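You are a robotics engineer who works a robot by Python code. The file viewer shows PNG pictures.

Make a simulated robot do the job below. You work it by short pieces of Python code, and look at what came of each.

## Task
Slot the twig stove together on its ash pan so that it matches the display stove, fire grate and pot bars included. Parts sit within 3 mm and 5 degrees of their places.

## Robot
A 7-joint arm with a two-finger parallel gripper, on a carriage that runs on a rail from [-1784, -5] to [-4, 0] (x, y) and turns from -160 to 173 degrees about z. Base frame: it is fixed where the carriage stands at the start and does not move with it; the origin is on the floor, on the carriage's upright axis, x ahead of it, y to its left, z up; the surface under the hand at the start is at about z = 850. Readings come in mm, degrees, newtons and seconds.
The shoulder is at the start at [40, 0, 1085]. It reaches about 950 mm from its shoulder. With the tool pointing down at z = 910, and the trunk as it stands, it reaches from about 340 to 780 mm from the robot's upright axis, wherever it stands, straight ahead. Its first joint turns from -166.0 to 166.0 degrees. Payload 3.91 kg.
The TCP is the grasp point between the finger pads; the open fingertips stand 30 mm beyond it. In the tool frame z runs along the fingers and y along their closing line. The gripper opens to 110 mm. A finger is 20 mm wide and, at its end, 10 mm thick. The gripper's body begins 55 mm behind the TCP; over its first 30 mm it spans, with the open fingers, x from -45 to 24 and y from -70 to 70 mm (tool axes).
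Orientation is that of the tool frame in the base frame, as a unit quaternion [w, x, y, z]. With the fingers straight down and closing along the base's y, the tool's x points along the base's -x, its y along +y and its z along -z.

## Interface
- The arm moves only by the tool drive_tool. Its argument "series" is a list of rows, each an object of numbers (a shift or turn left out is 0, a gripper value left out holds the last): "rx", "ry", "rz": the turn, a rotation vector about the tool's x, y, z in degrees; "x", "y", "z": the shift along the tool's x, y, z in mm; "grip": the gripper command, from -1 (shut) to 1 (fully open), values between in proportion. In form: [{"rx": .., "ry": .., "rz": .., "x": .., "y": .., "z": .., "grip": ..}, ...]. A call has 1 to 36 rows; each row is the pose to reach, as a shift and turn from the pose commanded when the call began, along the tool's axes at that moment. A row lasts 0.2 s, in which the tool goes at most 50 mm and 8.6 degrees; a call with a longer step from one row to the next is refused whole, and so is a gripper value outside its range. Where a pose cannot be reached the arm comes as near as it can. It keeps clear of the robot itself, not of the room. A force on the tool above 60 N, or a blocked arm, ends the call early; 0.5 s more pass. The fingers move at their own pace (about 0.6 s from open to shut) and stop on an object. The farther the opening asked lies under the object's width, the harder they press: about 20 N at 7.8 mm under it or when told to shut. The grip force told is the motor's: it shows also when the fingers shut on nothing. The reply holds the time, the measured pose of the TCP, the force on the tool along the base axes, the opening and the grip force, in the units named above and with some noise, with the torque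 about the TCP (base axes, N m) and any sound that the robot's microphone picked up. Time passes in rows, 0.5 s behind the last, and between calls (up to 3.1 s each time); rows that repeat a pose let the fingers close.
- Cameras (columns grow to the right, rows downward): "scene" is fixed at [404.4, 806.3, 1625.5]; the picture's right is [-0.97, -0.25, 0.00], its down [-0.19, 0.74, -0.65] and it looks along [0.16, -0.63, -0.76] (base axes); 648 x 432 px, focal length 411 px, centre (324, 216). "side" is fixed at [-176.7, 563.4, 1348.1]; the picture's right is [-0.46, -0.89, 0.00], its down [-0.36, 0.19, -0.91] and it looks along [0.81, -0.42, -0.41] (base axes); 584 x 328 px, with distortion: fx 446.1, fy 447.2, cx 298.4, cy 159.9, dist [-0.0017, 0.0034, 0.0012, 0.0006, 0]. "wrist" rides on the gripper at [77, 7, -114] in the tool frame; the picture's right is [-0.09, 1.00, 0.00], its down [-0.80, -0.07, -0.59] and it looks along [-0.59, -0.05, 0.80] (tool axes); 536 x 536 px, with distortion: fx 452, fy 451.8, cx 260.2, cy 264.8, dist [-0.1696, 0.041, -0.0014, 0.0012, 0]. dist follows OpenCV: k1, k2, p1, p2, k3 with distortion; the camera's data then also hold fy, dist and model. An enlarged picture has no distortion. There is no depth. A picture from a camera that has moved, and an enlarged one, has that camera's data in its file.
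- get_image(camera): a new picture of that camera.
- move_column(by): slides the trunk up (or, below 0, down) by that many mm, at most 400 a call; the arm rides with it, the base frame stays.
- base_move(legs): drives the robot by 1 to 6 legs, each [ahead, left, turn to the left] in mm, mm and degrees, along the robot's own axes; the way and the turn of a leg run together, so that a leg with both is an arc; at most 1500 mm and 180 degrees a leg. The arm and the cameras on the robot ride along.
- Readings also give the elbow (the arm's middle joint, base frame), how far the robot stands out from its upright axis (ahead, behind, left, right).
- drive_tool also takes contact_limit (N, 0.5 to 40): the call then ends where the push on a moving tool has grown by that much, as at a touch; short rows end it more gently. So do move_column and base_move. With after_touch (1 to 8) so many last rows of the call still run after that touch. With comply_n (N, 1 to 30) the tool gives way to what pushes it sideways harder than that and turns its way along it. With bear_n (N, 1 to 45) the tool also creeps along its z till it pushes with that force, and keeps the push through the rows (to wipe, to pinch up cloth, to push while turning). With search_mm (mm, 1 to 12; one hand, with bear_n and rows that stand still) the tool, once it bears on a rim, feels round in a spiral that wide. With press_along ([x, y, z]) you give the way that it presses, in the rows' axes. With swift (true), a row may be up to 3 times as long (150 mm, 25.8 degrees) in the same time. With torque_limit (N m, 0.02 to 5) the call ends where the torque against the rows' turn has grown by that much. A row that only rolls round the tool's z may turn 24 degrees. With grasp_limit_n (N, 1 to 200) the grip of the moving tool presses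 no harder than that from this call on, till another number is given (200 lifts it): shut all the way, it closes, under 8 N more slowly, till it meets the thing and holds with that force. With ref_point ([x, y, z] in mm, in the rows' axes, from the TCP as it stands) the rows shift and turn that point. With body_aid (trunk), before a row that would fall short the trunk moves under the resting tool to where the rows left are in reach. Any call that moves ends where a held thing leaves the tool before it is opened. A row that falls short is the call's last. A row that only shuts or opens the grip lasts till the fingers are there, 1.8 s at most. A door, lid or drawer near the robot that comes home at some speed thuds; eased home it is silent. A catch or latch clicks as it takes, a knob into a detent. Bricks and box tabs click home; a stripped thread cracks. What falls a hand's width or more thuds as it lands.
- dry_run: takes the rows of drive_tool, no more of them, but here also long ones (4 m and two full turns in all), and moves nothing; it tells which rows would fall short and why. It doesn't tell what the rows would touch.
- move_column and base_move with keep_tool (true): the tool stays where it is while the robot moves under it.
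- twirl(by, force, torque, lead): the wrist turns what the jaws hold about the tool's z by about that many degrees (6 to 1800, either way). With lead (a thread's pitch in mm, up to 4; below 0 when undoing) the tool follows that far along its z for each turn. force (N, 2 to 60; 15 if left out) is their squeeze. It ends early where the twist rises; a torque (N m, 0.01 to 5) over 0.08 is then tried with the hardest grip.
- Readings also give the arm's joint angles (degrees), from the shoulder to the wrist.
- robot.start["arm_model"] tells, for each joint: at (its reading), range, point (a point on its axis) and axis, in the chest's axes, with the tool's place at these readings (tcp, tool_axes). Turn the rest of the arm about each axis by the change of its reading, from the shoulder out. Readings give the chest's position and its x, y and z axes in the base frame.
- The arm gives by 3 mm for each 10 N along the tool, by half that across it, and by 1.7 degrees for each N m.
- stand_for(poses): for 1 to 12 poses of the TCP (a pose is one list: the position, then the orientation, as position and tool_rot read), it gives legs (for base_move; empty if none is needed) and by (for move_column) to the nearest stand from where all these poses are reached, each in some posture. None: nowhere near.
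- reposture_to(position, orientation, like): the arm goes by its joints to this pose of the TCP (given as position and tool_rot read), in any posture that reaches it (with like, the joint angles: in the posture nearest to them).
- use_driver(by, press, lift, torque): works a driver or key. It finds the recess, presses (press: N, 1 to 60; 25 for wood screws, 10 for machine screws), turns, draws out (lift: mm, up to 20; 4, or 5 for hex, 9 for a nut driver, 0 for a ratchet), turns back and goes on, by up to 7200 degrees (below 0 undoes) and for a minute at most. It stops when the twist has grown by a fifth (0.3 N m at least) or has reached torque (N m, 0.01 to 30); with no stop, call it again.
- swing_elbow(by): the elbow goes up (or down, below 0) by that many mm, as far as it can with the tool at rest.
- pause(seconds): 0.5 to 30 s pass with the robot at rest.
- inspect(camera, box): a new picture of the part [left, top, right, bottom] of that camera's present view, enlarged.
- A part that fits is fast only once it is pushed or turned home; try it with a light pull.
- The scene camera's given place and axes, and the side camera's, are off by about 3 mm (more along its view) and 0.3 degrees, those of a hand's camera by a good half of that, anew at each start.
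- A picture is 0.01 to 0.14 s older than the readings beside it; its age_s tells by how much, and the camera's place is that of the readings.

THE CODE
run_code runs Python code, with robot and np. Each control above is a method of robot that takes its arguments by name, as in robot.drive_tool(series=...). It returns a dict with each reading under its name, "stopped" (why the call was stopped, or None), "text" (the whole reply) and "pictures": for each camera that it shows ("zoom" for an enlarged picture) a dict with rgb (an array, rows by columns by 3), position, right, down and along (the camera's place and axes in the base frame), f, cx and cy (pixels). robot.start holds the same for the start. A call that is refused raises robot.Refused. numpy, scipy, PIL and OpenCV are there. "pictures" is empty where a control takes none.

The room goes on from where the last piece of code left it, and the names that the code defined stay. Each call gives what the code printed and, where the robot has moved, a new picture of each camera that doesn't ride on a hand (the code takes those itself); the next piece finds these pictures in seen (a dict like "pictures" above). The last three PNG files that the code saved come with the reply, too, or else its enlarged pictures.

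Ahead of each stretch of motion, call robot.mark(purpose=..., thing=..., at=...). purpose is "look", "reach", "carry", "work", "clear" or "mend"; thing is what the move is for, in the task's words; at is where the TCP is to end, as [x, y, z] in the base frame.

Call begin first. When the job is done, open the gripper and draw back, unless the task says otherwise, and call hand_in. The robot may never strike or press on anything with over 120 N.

Request:
begin()

```text
The code runs in /workdir/runs/start0.
time: 0.0
position: [500.3, -127.3, 1134.7]
tool_rot: [0.0, 0.0, 1.0, 0.0]
wrist_force: [0.0, 0.3, -0.1]
torque: [0.01, -0.02, -0.01]
gripper_width: 110.0
grip_force: 0.1
joint angles: [4.6, 14.8, -13.0, 98.4, 3.6, 67.3, -18.6]
elbow: [169.7, -22.3, 1444.4]
trunk travel left (down, up): [-530.0, 60.0]
robot x, y, heading: [2.5, -0.9, 0.0]
stands out: [551.0, 1994.0, 244.0, 209.0]
chest position: [-0.3, -0.5, 1084.6]
chest axes: [[1.0, 0.0, 0.0], [0.0, 1.0, 0.0], [0.0, 0.0, 1.0]]
at 0 s; pictures: scene, side
```

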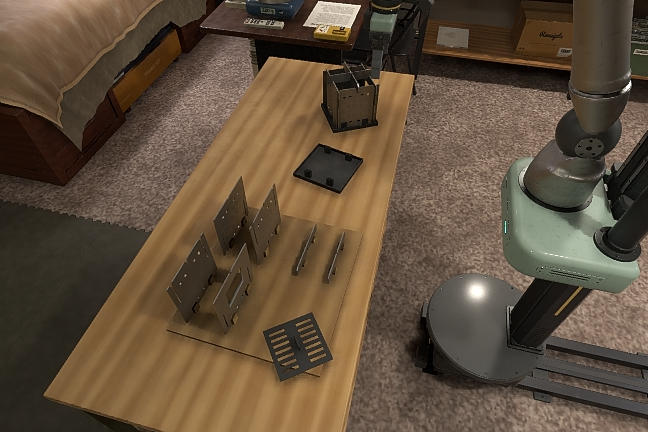

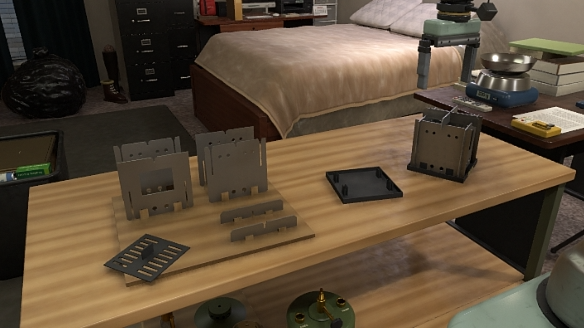

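```python
import numpy as np, cv2, json
from PIL import Image
print({k:v for k,v in robot.start.items() if k not in ('pictures','text')})
def zoom(cam, box, name=None):
    r = robot.inspect(camera=cam, box=box)
    p = r['pictures']['zoom']
    if name: Image.fromarray(p['rgb']).save(name)
    return p
Z={}
Z['sc_disp']=zoom('scene',[305,50,395,140],'a.png')
Z['si_disp']=zoom('side',[400,100,490,190],'b.png')
w=robot.get_image(camera='wrist')['pictures']['wrist']
Image.fromarray(w['rgb']).save('c.png')
print({k:(v if k!='rgb' else v.shape) for k,v in w.items()})
print({k:(v if k!='rgb' else v.shape) for k,v in Z['sc_disp'].items()})
```

```text
{'stopped': None, 'time': 0.0, 'position': [500.3, -127.3, 1134.7], 'tool_rot': [0.0, 0.0, 1.0, 0.0], 'wrist_force': [0.0, 0.3, -0.1], 'torque': [0.01, -0.02, -0.01], 'gripper_width': 110.0, 'grip_force': 0.1, 'joint angles': [4.6, 14.8, -13.0, 98.4, 3.6, 67.3, -18.6], 'elbow': [169.7, -22.3, 1444.4], 'trunk travel left (down, up)': [-530.0, 60.0], 'robot x, y, heading': [2.5, -0.9, 0.0], 'stands out': [551.0, 1994.0, 244.0, 209.0], 'chest position': [-0.3, -0.5, 1084.6], 'chest axes': [[1.0, 0.0, 0.0], [0.0, 1.0, 0.0], [0.0, 0.0, 1.0]], 'arm_model': {'at': [4.62, 14.79, -13.04, 98.36, 3.59, 67.26, -18.64], 'range': [[-164.0, 164.0], [-84.0, 118.0], [-147.0, 147.0], [2.0, 147.0], [-164.0, 164.0], [-115.0, 115.0], [-172.0, 172.0]], 'point': [[40.0, 0.0, -160.0], [40.0, 0.0, 0.0], [69.0, -2.3, 110.2], [171.5, -19.2, 358.0], [286.7, -55.5, 348.3], [500.7, -127.7, 253.6], [500.7, -127.7, 183.6]], 'axis': [[0.0, 0.0, -1.0], [0.0806, 0.9967, 0.0], [0.2544, -0.0206, 0.9669], [0.296, 0.9535, -0.0576], [0.8739, -0.2946, -0.3866], [0.3195, 0.9476, 0.0001], [0.0001, 0.0001, -1.0]], 'slides': [False, False, False, False, False, False, False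], 'tcp': [500.7, -127.7, 48.6], 'tool_axes': [[-1.0, -0.0002, -0.0001], [-0.0002, 1.0, 0.0001], [0.0001, 0.0001, -1.0]]}}
{'position': array([ 424.7, -121.3, 1248.4]), 'right': array([0.0893, 0.996 , 0.001 ]), 'down': array([ 0.801 , -0.0724,  0.5942]), 'along': array([ 0.592 , -0.0522, -0.8043]), 'f': 452.0, 'cx': 260.2, 'cy': 264.8, 'fy': 451.8, 'dist': array([-0.1696,  0.041 , -0.0014,  0.0012,  0.    ]), 'model': 'radial', 'age_s': 0.02, 'rgb': (536, 536, 3)}
{'position': array([ 404.4,  806.3, 1625.5]), 'right': array([-0.9688, -0.2478,  0.    ]), 'down': array([-0.1885,  0.7371, -0.6489]), 'along': array([ 0.1608, -0.6287, -0.7609]), 'f': 1971.8, 'cx': 199.2, 'cy': 796.8, 'age_s': 0.035, 'rgb': (432, 648, 3)}
at 0 s; pictures: a.png, b.png, c.png
```

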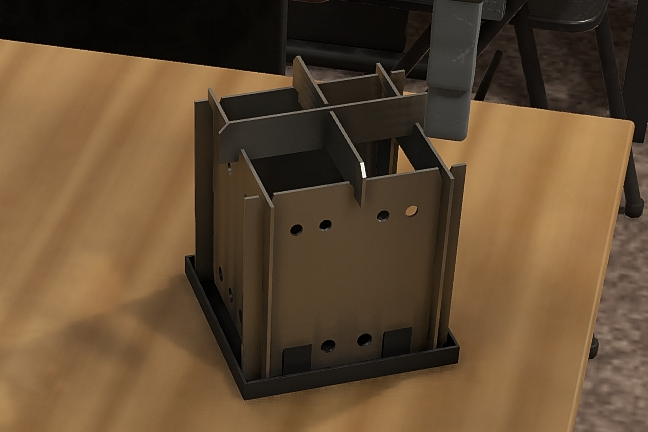

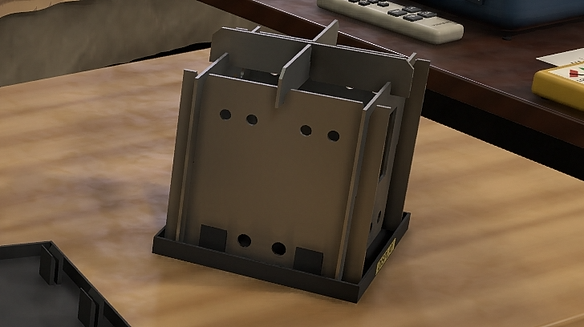

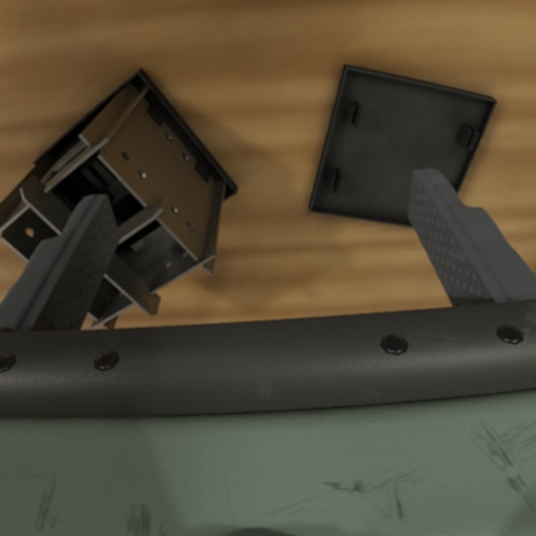

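```python
Z['si_w1']=zoom('side',[105,130,205,225],'a.png')
Z['si_w2']=zoom('side',[185,120,285,210],'b.png')
Z['si_bars']=zoom('side',[210,190,310,246],'c.png')
```

```text
at 0 s; pictures: a.png, b.png, c.png
```

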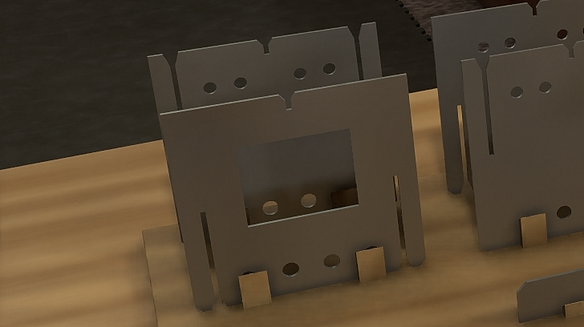

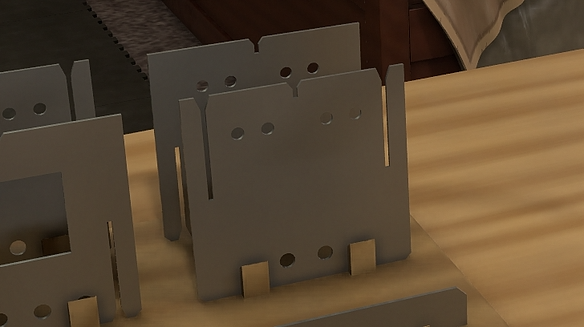

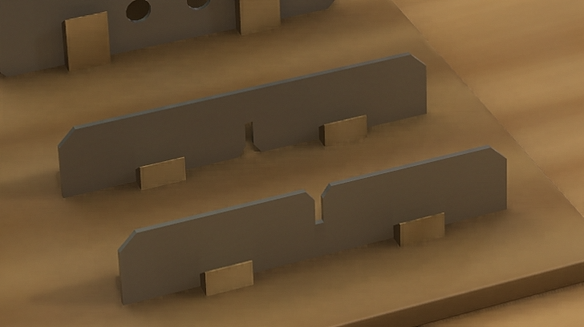

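```python
Z['sc_w1']=zoom('scene',[150,228,270,338],'a.png')
Z['sc_w2']=zoom('scene',[195,170,300,270],'b.png')
Z['sc_bars']=zoom('scene',[270,216,378,288],'c.png')
```

```text
at 0 s; pictures: a.png, b.png, c.png
```

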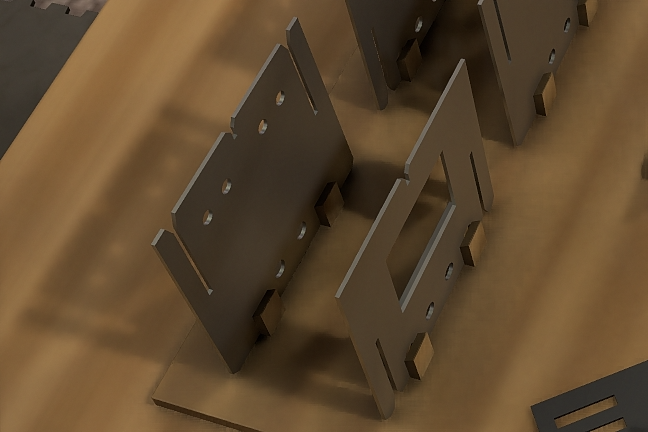

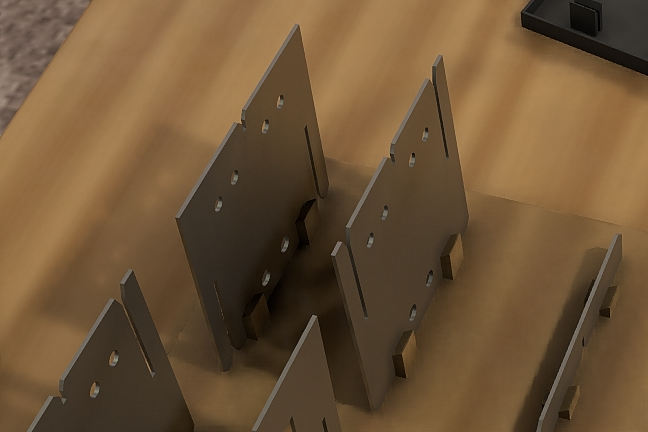

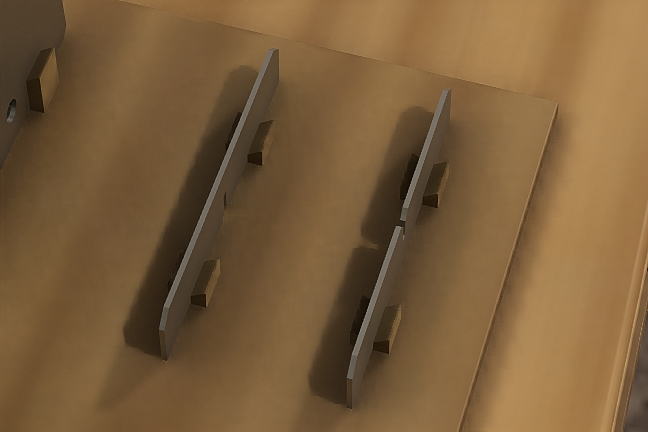

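```python
Z['sc_pan']=zoom('scene',[274,132,382,204],'a.png')
Z['si_pan']=zoom('side',[316,158,413,213],'b.png')
Z['sc_gr']=zoom('scene',[244,310,352,382],'c.png')
```

```text
at 0 s; pictures: a.png, b.png, c.png
```

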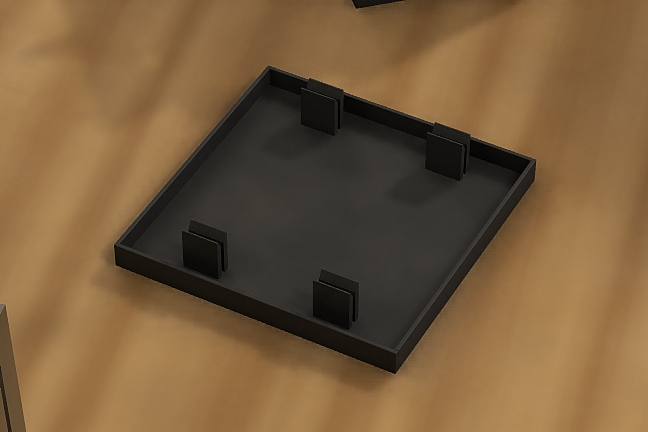

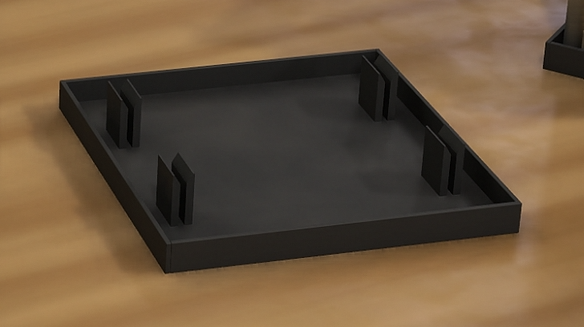

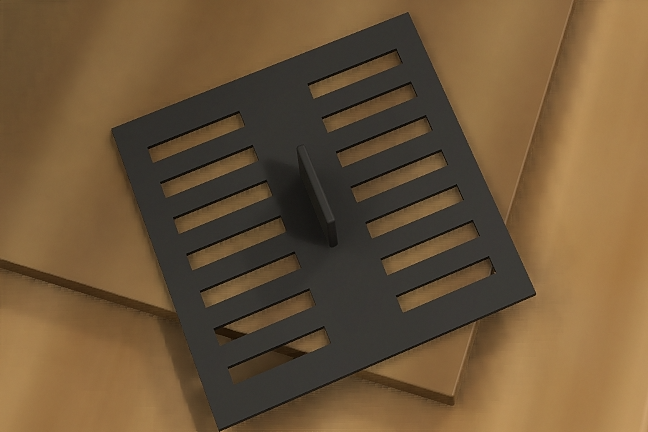

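```python
Z['si_gr']=zoom('side',[97,230,194,285],'a.png')
Z['wr_disp']=zoom('wrist',[0,60,270,330],'b.png')
Z['wr_pan']=zoom('wrist',[295,45,510,260],'c.png')
for k,p in Z.items(): print(k,p['f'],p['cx'],p['cy'],p['rgb'].shape,p['along'])
```

```text
sc_disp 1971.8 199.2 796.8 (432, 648, 3) [ 0.1608 -0.6287 -0.7609]
si_disp 1625.7 -242.2 218.0 (327, 584, 3) [ 0.8106 -0.4183 -0.4099]
si_w1 1539.2 787.1 103.3 (327, 584, 3) [ 0.8106 -0.4183 -0.4099]
si_w2 1624.2 522.9 145.2 (327, 584, 3) [ 0.8106 -0.4183 -0.4099]
si_bars 2605.4 516.2 -174.7 (327, 584, 3) [ 0.8106 -0.4183 -0.4099]
sc_w1 1613.3 771.7 -47.1 (432, 648, 3) [ 0.1608 -0.6287 -0.7609]
sc_w2 1774.6 654.5 198.7 (432, 648, 3) [ 0.1608 -0.6287 -0.7609]
sc_bars 2464.7 324.0 0.0 (432, 648, 3) [ 0.1608 -0.6287 -0.7609]
sc_pan 2464.7 300.0 504.0 (432, 648, 3) [ 0.1608 -0.6287 -0.7609]
si_pan 2660.5 -102.1 11.3 (327, 584, 3) [ 0.8106 -0.4183 -0.4099]
sc_gr 2464.7 480.0 -564.0 (432, 648, 3) [ 0.1608 -0.6287 -0.7609]
si_gr 2664.5 1205.5 -417.4 (327, 584, 3) [ 0.8106 -0.4183 -0.4099]
wr_disp 814.5 517.8 408.1 (536, 536, 3) [ 0.592  -0.0522 -0.8043]
wr_pan 1011.9 -78.0 543.3 (536, 536, 3) [ 0.592  -0.0522 -0.8043]
at 0 s; pictures: a.png, b.png, c.png
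```

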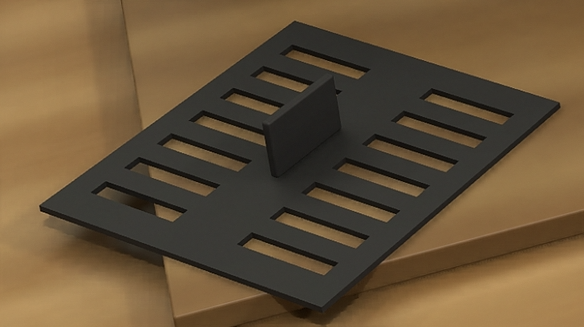

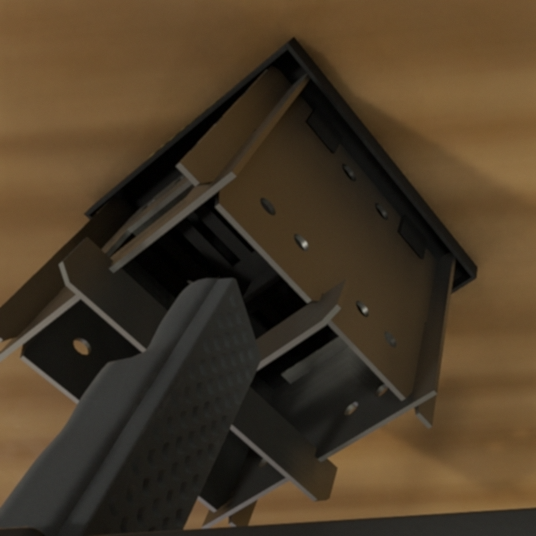

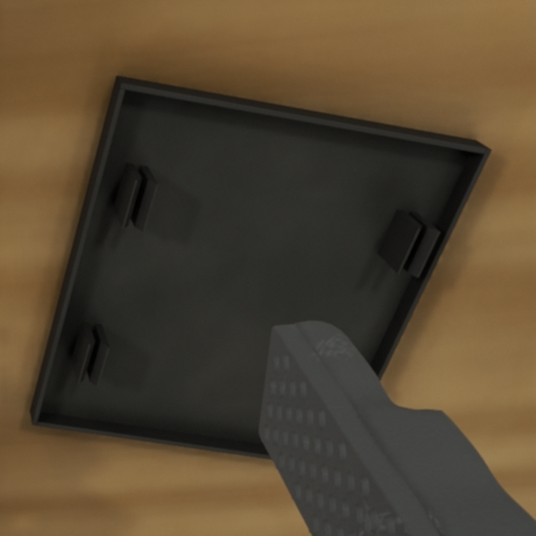

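```python
def Rof(p): 
    M=np.array([p['right'],p['down'],p['along']],float)
    u,s,vt=np.linalg.svd(M); return u@vt
def ray(p,uv):
    d=np.array([(uv[0]-p['cx'])/p['f'],(uv[1]-p['cy'])/p.get('fy',p['f']),1.0])
    d=Rof(p).T@d
    return np.array(p['position'],float), d/np.linalg.norm(d)
def tri(*obs):
    A=np.zeros((3,3));b=np.zeros(3);rs=[]
    for p,uv in obs:
        o,d=ray(Z[p] if isinstance(p,str) else p,uv);M=np.eye(3)-np.outer(d,d);A+=M;b+=M@o;rs.append((o,M))
    X=np.linalg.solve(A,b)
    return X,[float(np.linalg.norm(M@(X-o))) for o,M in rs]
def onz(p,uv,z):
    o,d=ray(Z[p] if isinstance(p,str) else p,uv); return o+d*(z-o[2])/d[2]
np.set_printoptions(precision=2,suppress=True)
T={
'pan(+x,-y)':(('sc_pan',(269,67)),('si_pan',(378,49)),('wr_pan',(120,83))),
'pan(-x,-y)':(('sc_pan',(536,160)),('si_pan',(521,203)),('wr_pan',(33,425))),
'pan(-x,+y)':(('sc_pan',(396,353)),('si_pan',(168,242))),
'pan(+x,+y)':(('sc_pan',(114,245)),('si_pan',(60,81)),('wr_pan',(491,151))),
'win top +y':(('sc_w1',(337,296)),('si_w1',(160,114))),
'win top -y':(('sc_w1',(463,59)),('si_w1',(406,74))),
'sideA top +y':(('sc_w1',(153,244)),('si_w1',(148,56))),
'sideA top -y':(('sc_w1',(296,17)),('si_w1',(376,22))),
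'back top +y':(('sc_w2',(177,218)),('si_w2',(148,54))),
'back top -y':(('sc_w2',(298,24)),('si_w2',(359,23))),
'sideB top +y':(('sc_w2',(333,255)),('si_w2',(179,100))),
'sideB top -y':(('sc_w2',(441,55)),('si_w2',(403,64))),
'sideB bot +y':(('sc_w2',(373,410)),('si_w2',(200,301))),
'barU bot +y':(('sc_bars',(166,360)),('si_bars',(63,197))),
'barU top -y':(('sc_bars',(275,49)),('si_bars',(411,55))),
'barL bot +y':(('sc_bars',(351,408)),('si_bars',(123,305))),
'barL top -y':(('sc_bars',(447,90)),('si_bars',(491,148))),
'gr1':(('sc_gr',(111,129)),('si_gr',(295,21))),
'gr2':(('sc_gr',(408,12)),('si_gr',(560,102))),
'gr3':(('sc_gr',(536,293)),('si_gr',(322,306))),
'gr4':(('sc_gr',(219,429)),('si_gr',(39,206))),
'tab1':(('sc_gr',(301,146)),('si_gr',(331,75))),
'tab2':(('sc_gr',(331,222)),('si_gr',(266,125))),
'disp pan1':(('sc_disp',(244,385)),('si_disp',(154,237)),('wr_disp',(293,42))),
'disp pan2':(('sc_disp',(459,347)),('si_disp',(359,287)),('wr_disp',(476,275))),
}
P={}
for k,o in T.items():
    X,e=tri(*o);P[k]=X;print(k,X,np.round(e,1))
for a,b in [('pan(+x,-y)','pan(-x,-y)'),('pan(-x,-y)','pan(-x,+y)'),('win top +y','win top -y'),('sideA top +y','sideA top -y'),('back top +y','back top -y'),('sideB top +y','sideB top -y'),('gr1','gr2'),('gr2','gr3'),('gr3','gr4'),('gr4','gr1'),('tab1','tab2'),('disp pan1','disp pan2')]:
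    d=P[b]-P[a];print(a,b,np.linalg.norm(d).round(1),np.degrees(np.arctan2(d[1],d[0])).round(1))
def bright(p,name,g=0.55,box=None,s=1):
    im=p['rgb'].astype(float)/255
    if box: im=im[box[1]:box[3],box[0]:box[2]]
    im=(np.clip(im**g,0,1)*255).astype(np.uint8)
    if s!=1: im=cv2.resize(im,None,fx=s,fy=s,interpolation=cv2.INTER_CUBIC)
    Image.fromarray(im).save(name)
Z['sc_disp2']=zoom('scene',[315,56,387,104]);bright(Z['sc_disp2'],'a.png',s=1.5)
Z['si_disp2']=zoom('side',[415,102,485,141]);bright(Z['si_disp2'],'b.png',s=1.5)
Z['wr_disp2']=zoom('wrist',[30,140,200,310]);bright(Z['wr_disp2'],'c.png',g=0.45,s=1.5)
```

```text
pan(+x,-y) [576.52 -47.9  894.2 ] [60.  12.6 70.4]
pan(-x,-y) [563.71 -88.26 859.  ] [53.2 25.8 75.9]
pan(-x,+y) [547.04  79.33 862.96] [3.1 3.1]
pan(+x,+y) [610.58  83.75 891.94] [59.7 12.6 68.7]
win top +y [674.56 518.13 990.96] [2. 2.]
win top -y [669.08 382.04 990.1 ] [2.5 2.5]
sideA top +y [765.25 514.28 991.48] [2.5 2.5]
sideA top -y [759.74 378.06 990.71] [2.9 2.9]
back top +y [752.47 344.11 990.42] [3.3 3.3]
back top -y [746.57 207.84 989.77] [3.1 3.1]
sideB top +y [673.73 347.44 990.23] [2.7 2.7]
sideB top -y [667.86 211.07 989.57] [2.9 2.9]
sideB bot +y [671.54 346.14 860.3 ] [1.9 1.9]
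barU bot +y [579.78 351.5  859.55] [2.3 2.3]
barU top -y [573.44 220.77 885.25] [2.2 2.2]
barL bot +y [509.8  354.24 858.87] [2. 2.]
barL top -y [504.38 223.25 884.21] [2.2 2.2]
gr1 [609.75 492.77 861.66] [2.2 2.2]
gr2 [526.34 427.73 861.25] [2.2 2.2]
gr3 [461.57 511.45 861.26] [1.9 1.9]
gr4 [544.92 576.4  861.69] [1.7 1.7]
tab1 [543.88 491.1  880.71] [2. 2.]
tab2 [527.5  512.76 880.21] [1.9 1.9]
disp pan1 [ 578.57 -183.25  860.91] [49.2 44.8 90.6]
disp pan2 [ 513.85 -173.49  910.66] [21.1 57.7 76. ]
pan(+x,-y) pan(-x,-y) 55.1 -107.6
pan(-x,-y) pan(-x,+y) 168.5 95.7
win top +y win top -y 136.2 -92.3
sideA top +y sideA top -y 136.3 -92.3
back top +y back top -y 136.4 -92.5
sideB top +y sideB top -y 136.5 -92.5
gr1 gr2 105.8 -142.1
gr2 gr3 105.9 127.7
gr3 gr4 105.7 37.9
gr4 gr1 105.8 -52.2
tab1 tab2 27.2 127.1
disp pan1 disp pan2 82.2 171.4
at 0 s; pictures: a.png, b.png, c.png
```

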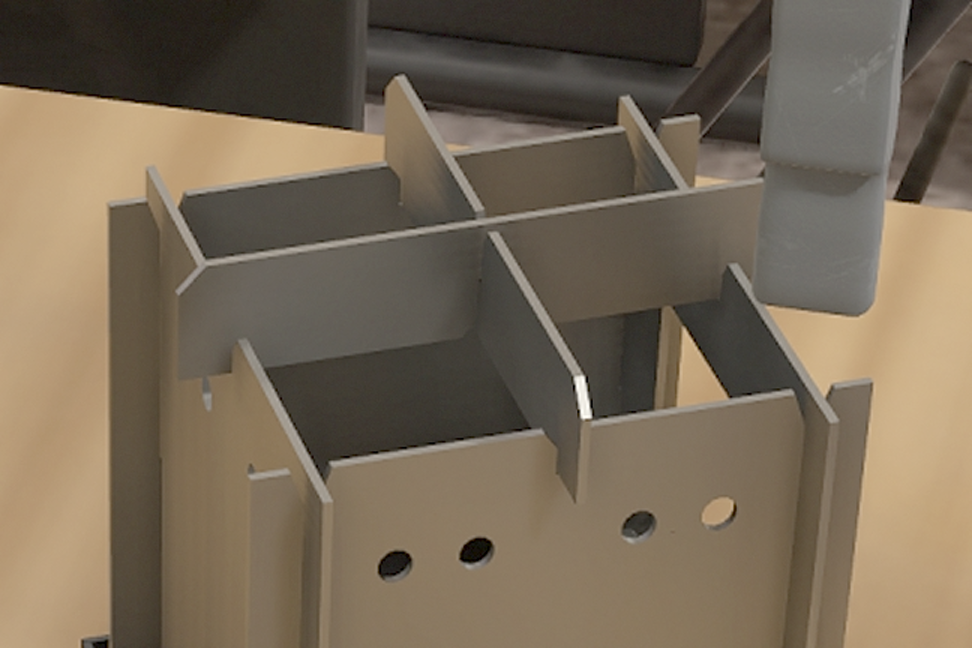

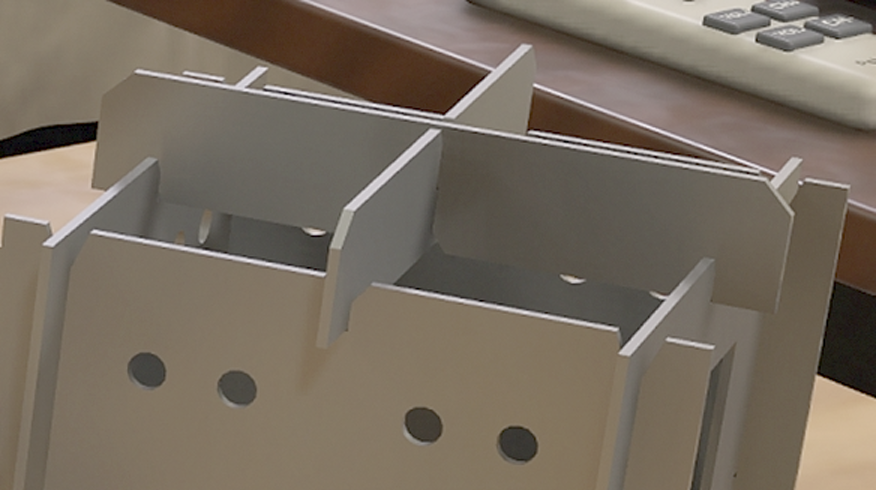

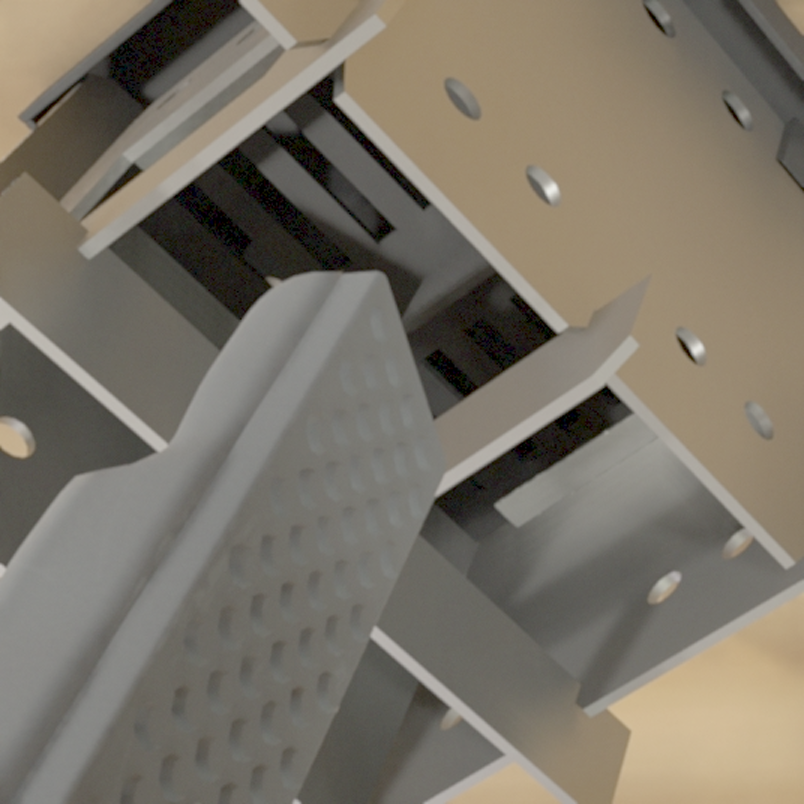

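```python
import time
t=time.time()
for i in range(6):
    r=robot.get_image(camera='wrist'); p=r['pictures']['wrist']
    print(r.get('time'),r.get('position'),r.get('tool_rot'),p['position'],[list(p[k]) for k in ('right','down','along')],r.get('joint angles'),r.get('chest position'))
print(r['text'], list(r.keys()), time.time()-t)
Z['si_hand']=zoom('side',[390,0,520,100]);bright(Z['si_hand'],'a.png',s=1.5)
Z['sc_hand']=zoom('scene',[330,0,440,85]);bright(Z['sc_hand'],'b.png',s=1.5)
```

```text
None None None [ 424.7 -121.3 1248.4] [[np.float64(0.0893), np.float64(0.996), np.float64(0.001)], [np.float64(0.801), np.float64(-0.0724), np.float64(0.5942)], [np.float64(0.592), np.float64(-0.0522), np.float64(-0.8043)]] None None
None None None [ 424.7 -121.3 1248.4] [[np.float64(0.0893), np.float64(0.996), np.float64(0.001)], [np.float64(0.801), np.float64(-0.0724), np.float64(0.5942)], [np.float64(0.592), np.float64(-0.0522), np.float64(-0.8043)]] None None
None None None [ 424.7 -121.3 1248.4] [[np.float64(0.0893), np.float64(0.996), np.float64(0.001)], [np.float64(0.801), np.float64(-0.0724), np.float64(0.5942)], [np.float64(0.592), np.float64(-0.0522), np.float64(-0.8043)]] None None
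None None None [ 424.7 -121.3 1248.4] [[np.float64(0.0893), np.float64(0.996), np.float64(0.001)], [np.float64(0.801), np.float64(-0.0724), np.float64(0.5942)], [np.float64(0.592), np.float64(-0.0522), np.float64(-0.8043)]] None None
None None None [ 424.7 -121.3 1248.4] [[np.float64(0.0893), np.float64(0.996), np.float64(0.001)], [np.float64(0.801), np.float64(-0.0724), np.float64(0.5942)], [np.float64(0.592), np.float64(-0.0522), np.float64(-0.8043)]] None None
None None None [ 424.7 -121.3 1248.4] [[np.float64(0.0893), np.float64(0.996), np.float64(0.001)], [np.float64(0.801), np.float64(-0.0724), np.float64(0.5942)], [np.float64(0.592), np.float64(-0.0522), np.float64(-0.8043)]] None None
taken ['stopped', 'text', 'taken', 'pictures'] 3.3756115436553955
at 0 s; pictures: a.png, b.png
```

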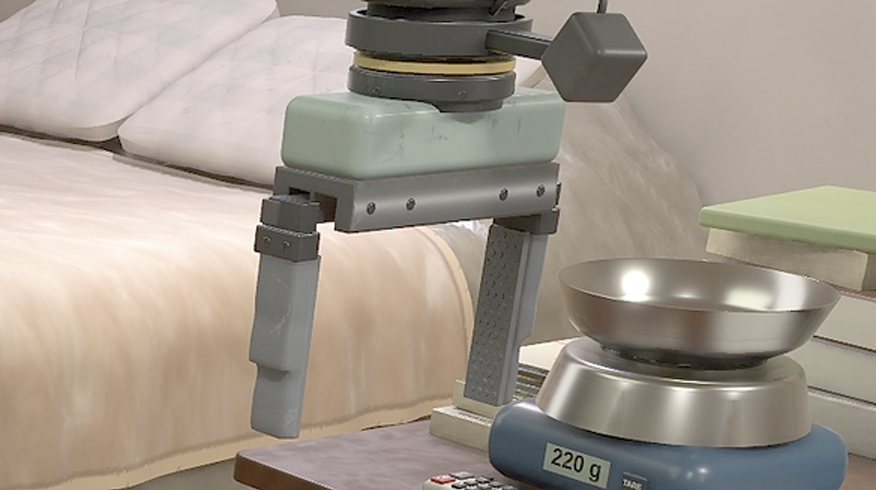

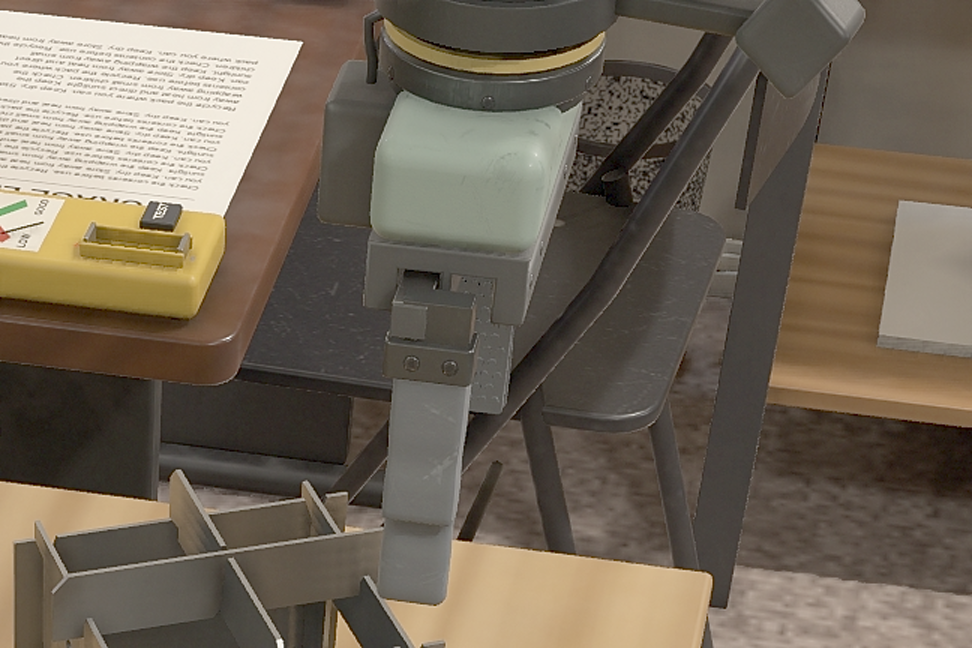

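```python
INTR={'scene':(2464.7/6,324,216,648,432),'side':(446.1,298.4,159.9,584,328),'wrist':(452,260.2,264.8,536,536)}
def big(cam,box,S=6):
    f0,cx0,cy0,W,H=INTR[cam]
    l,t,r_,b=box
    tw,th=W/S,H/S
    ow,oh=int((r_-l)*S),int((b-t)*S)
    F=f0*S;CX=(cx0-l)*S;CY=(cy0-t)*S
    acc=np.zeros((oh,ow,3),np.float32);wt=np.zeros((oh,ow),np.float32)
    nx=max(1,int(np.ceil((r_-l-tw)/(tw*0.88)-1e-6))+1);ny=max(1,int(np.ceil((b-t-th)/(th*0.88)-1e-6))+1)
    xs=np.linspace(l,r_-tw,nx) if nx>1 else [(l+r_-tw)/2]; ys=np.linspace(t,b-th,ny) if ny>1 else [(t+b-th)/2]
    for x in xs:
        for y in ys:
            x=min(max(x,0),W-tw);y=min(max(y,0),H-th)
            p=zoom(cam,[int(round(x)),int(round(y)),int(round(x))+int(tw),int(round(y))+int(th)])
            k=F/p['f']
            M=np.array([[k,0,CX-0.5+k*(0.5-p['cx'])],[0,k,CY-0.5+k*(0.5-p['cy'])]])
            h,w=p['rgb'].shape[:2]
            m=np.minimum.outer(np.minimum(np.arange(h),np.arange(h)[::-1]),np.minimum(np.arange(w),np.arange(w)[::-1])).astype(np.float32)
            m=np.clip(m,0,20)
            mm=cv2.warpAffine(m,M,(ow,oh))
            acc+=cv2.warpAffine(p['rgb'].astype(np.float32),M,(ow,oh),flags=cv2.INTER_CUBIC,borderMode=cv2.BORDER_REPLICATE)*mm[...,None];wt+=mm
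    out={k:p[k] for k in ('position','right','down','along')}
    out.update(f=F,cx=CX,cy=CY,rgb=np.clip(acc/np.maximum(wt,1e-6)[...,None],0,255).astype(np.uint8),cam=cam)
    return out
t=time.time()
B={}
B['sc0']=big('scene',[150,50,400,390])
B['si0']=big('side',[95,15,495,295])
B['wr0']=big('wrist',[-20,30,556,340],S=3)
print(time.time()-t)
bright(B['sc0'],'a.png',g=0.7);bright(B['si0'],'b.png',g=0.7);bright(B['wr0'],'c.png',g=0.6)
```

```text
44.079225301742554
at 0 s; pictures: c.png
```

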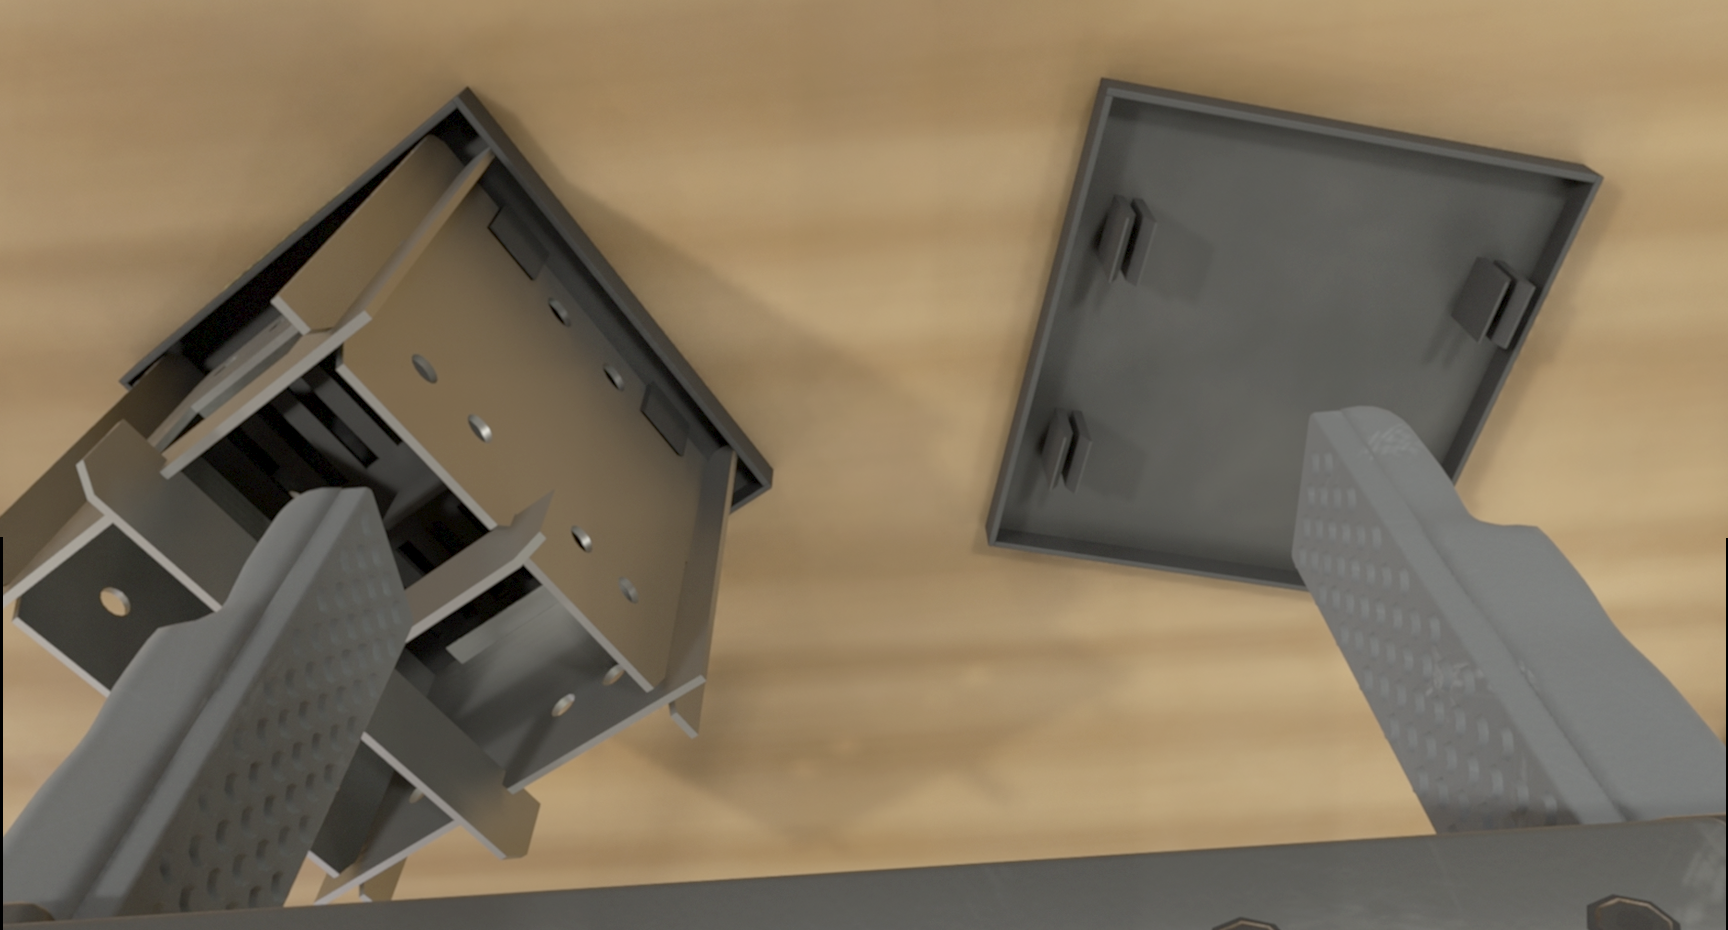

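```python
from scipy.spatial.transform import Rotation as Rot
from scipy.optimize import least_squares
from scipy.ndimage import map_coordinates, gaussian_filter
for k,p in Z.items(): p['cam']={'sc':'scene','si':'side','wr':'wrist'}[k[:2]]
ALL=lambda k: k if isinstance(k,dict) else (Z[k] if k in Z else B[k])
# camera corrections: in camera axes (shift mm, rotvec deg)
CC={'scene':np.zeros(6),'side':np.zeros(6),'wrist':np.zeros(6)}
def campose(p,cc=None):
    p=ALL(p);cc=CC if cc is None else cc
    c=cc[p['cam']]
    if '_R' not in p: p['_R']=Rof(p)
    R=p['_R']
    o=np.array(p['position'],float)+R.T@c[:3]; R=Rot.from_rotvec(np.radians(c[3:6])).as_matrix()@R
    e=cc.get(p.get('id'))
    if e is not None:
        o=o+e[:3]; R=Rot.from_rotvec(np.radians(e[3:6])).as_matrix()@R
    return o,R
def proj(p,X,cc=None):
    p=ALL(p);o,R=campose(p,cc);Y=(np.asarray(X,float)-o)@R.T
    return np.stack([Y[...,0]/Y[...,2]*p['f']+p['cx'],Y[...,1]/Y[...,2]*p['f']+p['cy']],-1)
def ray(p,uv):
    p=ALL(p);o,R=campose(p);d=R.T@np.array([(uv[0]-p['cx'])/p['f'],(uv[1]-p['cy'])/p['f'],1.0]);return o,d/np.linalg.norm(d)
def tri(*obs):
    A=np.zeros((3,3));b=np.zeros(3);rs=[]
    for p,uv in obs:
        o,d=ray(p,uv);M=np.eye(3)-np.outer(d,d);A+=M;b+=M@o;rs.append((o,M))
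    X=np.linalg.solve(A,b)
    return X,[float(np.linalg.norm(M@(X-o))) for o,M in rs]
def onz(p,uv,z):
    o,d=ray(p,uv); return o+d*(z-o[2])/d[2]
T.update({
'pan(+x,-y)':(('sc_pan',(269,67)),('si_pan',(378,49)),('wr0',(988,544))),
'pan(-x,-y)':(('sc_pan',(536,160)),('si_pan',(521,203)),('wr0',(1105,87))),
'pan(-x,+y)':(('sc_pan',(396,353)),('si_pan',(168,242)),('wr0',(1604,178))),
'pan(+x,+y)':(('sc_pan',(114,245)),('si_pan',(60,81))),
'disp pan1':(('sc_disp',(244,385)),('si_disp',(154,237)),('wr0',(773,486))),
'disp pan2':(('sc_disp',(459,347)),('si_disp',(359,287)),('wr0',(459,95))),
'disp c1':(('sc_disp2',(329/1.5,501/1.5)),('si_disp2',(48/1.5,245/1.5)),('wr0',(703,679))),
'disp c2':(('sc_disp2',(834/1.5,421/1.5)),('si_disp2',(625/1.5,355/1.5)),('wr0',(367,315))),
'disp c3':(('sc_disp2',(873/1.5,380/1.5)),('si_disp2',(714/1.5,347/1.5)),('wr0',(274,298))),
'disp c4':(('sc_disp2',(249/1.5,476/1.5)),('si_disp2',(6/1.5,216/1.5)),('wr0',(694,737))),
})
keys=list(T);X0=np.array([tri(*T[k])[0] for k in keys])
def res(v):
    cc={'scene':v[0:6],'side':v[6:12],'wrist':v[12:18]};X=v[18:].reshape(-1,3);r=[]
    for k,x in zip(keys,X):
        for p,uv in T[k]: r+=list((proj(p,x,cc)-uv)/1.0)
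    r+=list(v[0:6]/[3,3,5,.3,.3,.3])+list(v[6:12]/[3,3,5,.3,.3,.3])+list(v[12:18]/[1.7,1.7,2.5,.17,.17,.17])
    return np.array(r)
s=least_squares(res,np.r_[np.zeros(18),X0.ravel()],loss='soft_l1')
CC={'scene':s.x[0:6],'side':s.x[6:12],'wrist':s.x[12:18]};print(CC,np.abs(s.fun).max(),s.fun.std())
for k in keys:
    P[k],e=tri(*T[k]);print(k,P[k],np.round(e,2))
def rect(p,o,u,v,ur,vr,S=6,g=0.6,grid=10):
    p=ALL(p)
    us=np.arange(ur[0],ur[1],1/S)+0.5/S;vs=np.arange(vr[1],vr[0],-1/S)-0.5/S
    X=np.asarray(o)+us[None,:,None]*np.asarray(u)+vs[:,None,None]*np.asarray(v)
    uv=(proj(p,X)-0.5).astype(np.float32)
    im=cv2.remap(p['rgb'],uv[...,0],uv[...,1],cv2.INTER_CUBIC)
    im=(np.clip((im/255.)**g,0,1)*255).astype(np.uint8)
    if grid:
        for a in range(int(np.ceil(ur[0]/grid))*grid,int(ur[1]),grid):
            cv2.putText(im,str(a),(int((a-ur[0])*S)-8,10),0,0.35,(0,255,255))
            for b in range(int(np.ceil(vr[0]/grid))*grid,int(vr[1]),grid):
                cv2.circle(im,(int((a-ur[0])*S),int((vr[1]-b)*S)),1,(0,255,255),-1)
        for b in range(int(np.ceil(vr[0]/grid))*grid,int(vr[1]),grid): cv2.putText(im,str(b),(0,int((vr[1]-b)*S)+4),0,0.35,(0,255,255))
    return im
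def save(im,n): Image.fromarray(im).save(n)
for n,(a,b) in zip('ab',[('sideB top +y','sideB top -y'),('win top +y','win top -y')]):
    u=P[b]-P[a];u/=np.linalg.norm(u)
    save(rect('si0',(P[a]+P[b])/2,u,[0,0,1],(-78,78),(-140,10)),n+'.png')
ims=[]
for a,b in [('barU bot +y','barU top -y'),('barL bot +y','barL top -y')]:
    u=P[b]-P[a];u[2]=0;u/=np.linalg.norm(u)
    ims.append(rect('si0',P[a]+68*u,u,[0,0,1],(-78,78),(-10,35)))
save(np.vstack(ims),'c.png')
```

```text
{'scene': array([-0.88,  0.27, -0.05, -0.03, -0.  , -0.03]), 'side': array([-1.64, -0.38,  2.75,  0.29,  0.08,  0.13]), 'wrist': array([-0.49, -0.54, -1.07,  0.1 , -0.09,  0.06])} 1.5124899420359554 0.4190596272740683
pan(+x,-y) [650.5  -92.   859.09] [0.41 0.43 0.28]
pan(-x,-y) [513.15 -57.58 859.28] [0.26 0.47 0.39]
pan(-x,+y) [548.19  80.3  860.23] [0.42 0.5  0.31]
pan(+x,+y) [685.99  45.46 859.18] [0.06 0.06]
win top +y [676.67 518.63 986.51] [0.26 0.26]
win top -y [670.91 382.44 986.12] [0.07 0.07]
sideA top +y [768.12 514.72 986.45] [0.05 0.05]
sideA top -y [762.18 378.34 986.19] [0.12 0.12]
back top +y [754.79 344.39 986.05] [0.43 0.43]
back top -y [748.57 208.21 985.83] [0.02 0.02]
sideB top +y [675.54 347.84 986.32] [0.06 0.06]
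sideB top -y [669.47 211.6  986.05] [0.06 0.06]
sideB bot +y [673.32 346.48 855.93] [0.68 0.68]
barU bot +y [581.09 351.95 855.75] [0.04 0.04]
barU top -y [574.67 221.32 881.92] [0.3 0.3]
barL bot +y [510.83 354.78 855.51] [0.1 0.1]
barL top -y [505.4  223.92 881.26] [0.12 0.12]
gr1 [611.33 493.3  857.25] [0.05 0.05]
gr2 [527.45 428.26 857.59] [0.12 0.12]
gr3 [462.43 512.07 857.82] [0.2 0.2]
gr4 [546.19 577.09 857.5 ] [0.16 0.16]
tab1 [545.1  491.66 876.84] [0.08 0.08]
tab2 [528.65 513.36 876.4 ] [0.01 0.01]
disp pan1 [ 623.27 -160.37  859.2 ] [0.38 0.41 0.22]
disp pan2 [ 499.9  -230.58  859.55] [0.38 0.18 0.29]
disp c1 [ 611.22 -171.33  980.32] [0.1  0.1  0.15]
disp c2 [ 515.43 -226.11  980.21] [0.16 0.15 0.14]
disp c3 [ 510.2  -243.45  980.46] [0.09 0.05 0.05]
disp c4 [ 629.22 -176.34  979.97] [0.2  0.16 0.04]
at 0 s; pictures: a.png, b.png, c.png
```

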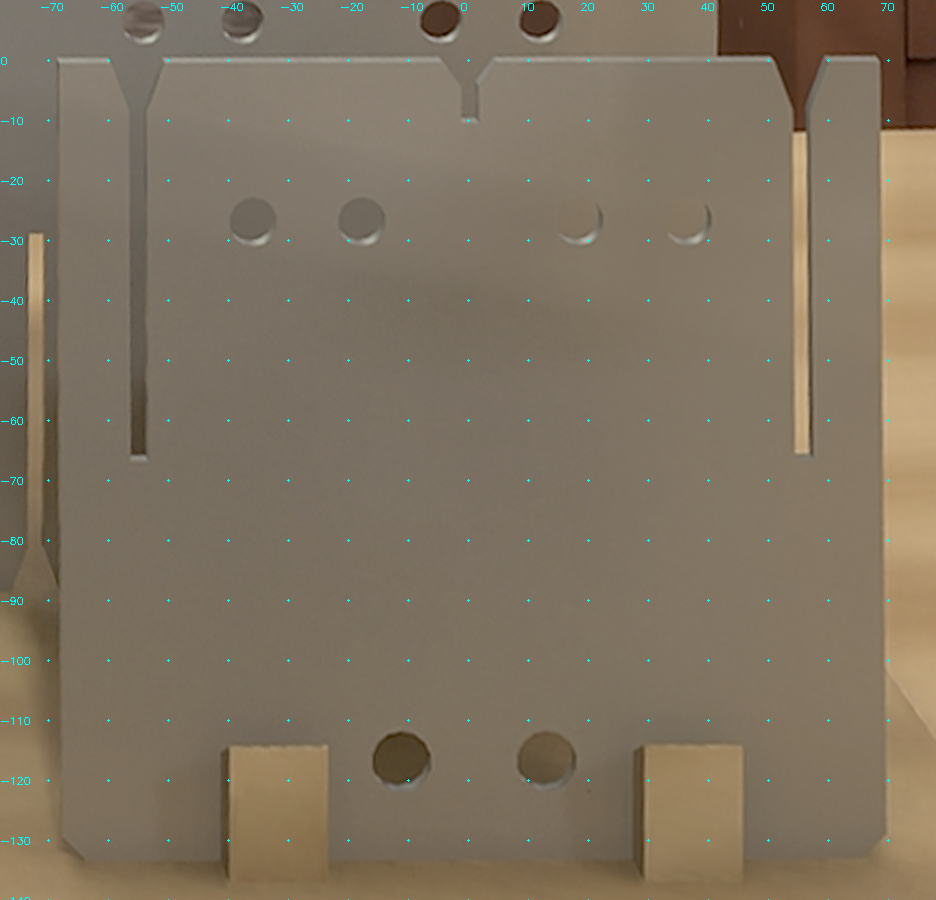

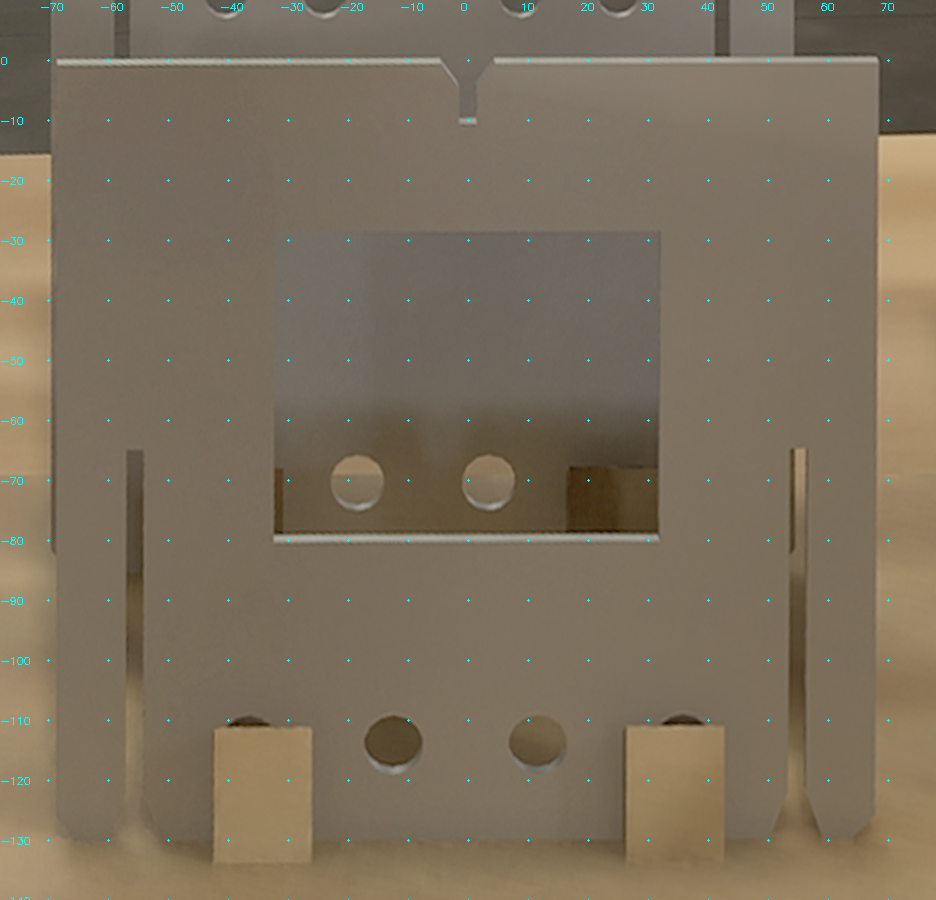

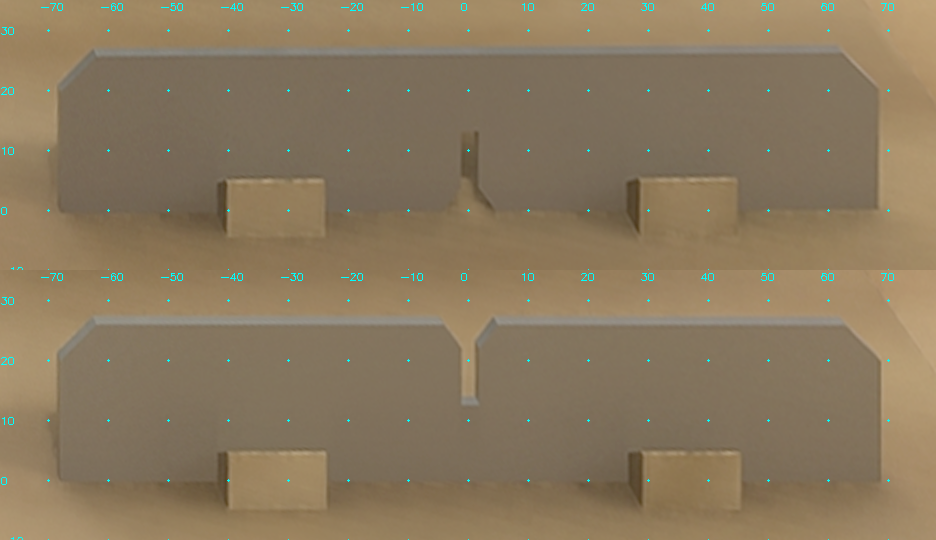

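```python
pc=np.mean([P[k] for k in P if k.startswith('pan(')],0)
pu=P['pan(+x,-y)']-P['pan(-x,-y)']+P['pan(+x,+y)']-P['pan(-x,+y)'];pu[2]=0;print(np.linalg.norm(pu)/2);pu/=np.linalg.norm(pu);pv=np.cross([0,0,1],pu)
print(pc,np.degrees(np.arctan2(pu[1],pu[0])))
a=rect('si0',pc-42*pu,-pv,[0,0,1],(-78,78),(-16,24),S=8,g=0.4)
b=rect('si0',pc+26*pu,-pv,[0,0,1],(-78,78),(-16,24),S=8,g=0.4)
c=rect('sc0',pc+60*pv,-pu,[0,0,1],(-78,78),(-16,24),S=8,g=0.4)
d=rect('sc0',pc+71*pv,-pu,[0,0,1],(-78,78),(-16,6),S=8,g=0.4)
save(np.vstack([a,b,c,d]),'a.png')
for n,(a,b) in zip('bc',[('sideA top +y','sideA top -y'),('back top +y','back top -y')]):
    u=P[b]-P[a];u/=np.linalg.norm(u)
    save(np.hstack([rect(k,(P[a]+P[b])/2,u,[0,0,1],(-78,78),(-140,10),S=4) for k in ('si0','sc0')]),n+'.png')
```

```text
141.86638012240857
[599.46  -5.96 859.45] -14.129076388524318
at 0 s; pictures: a.png, b.png, c.png
```

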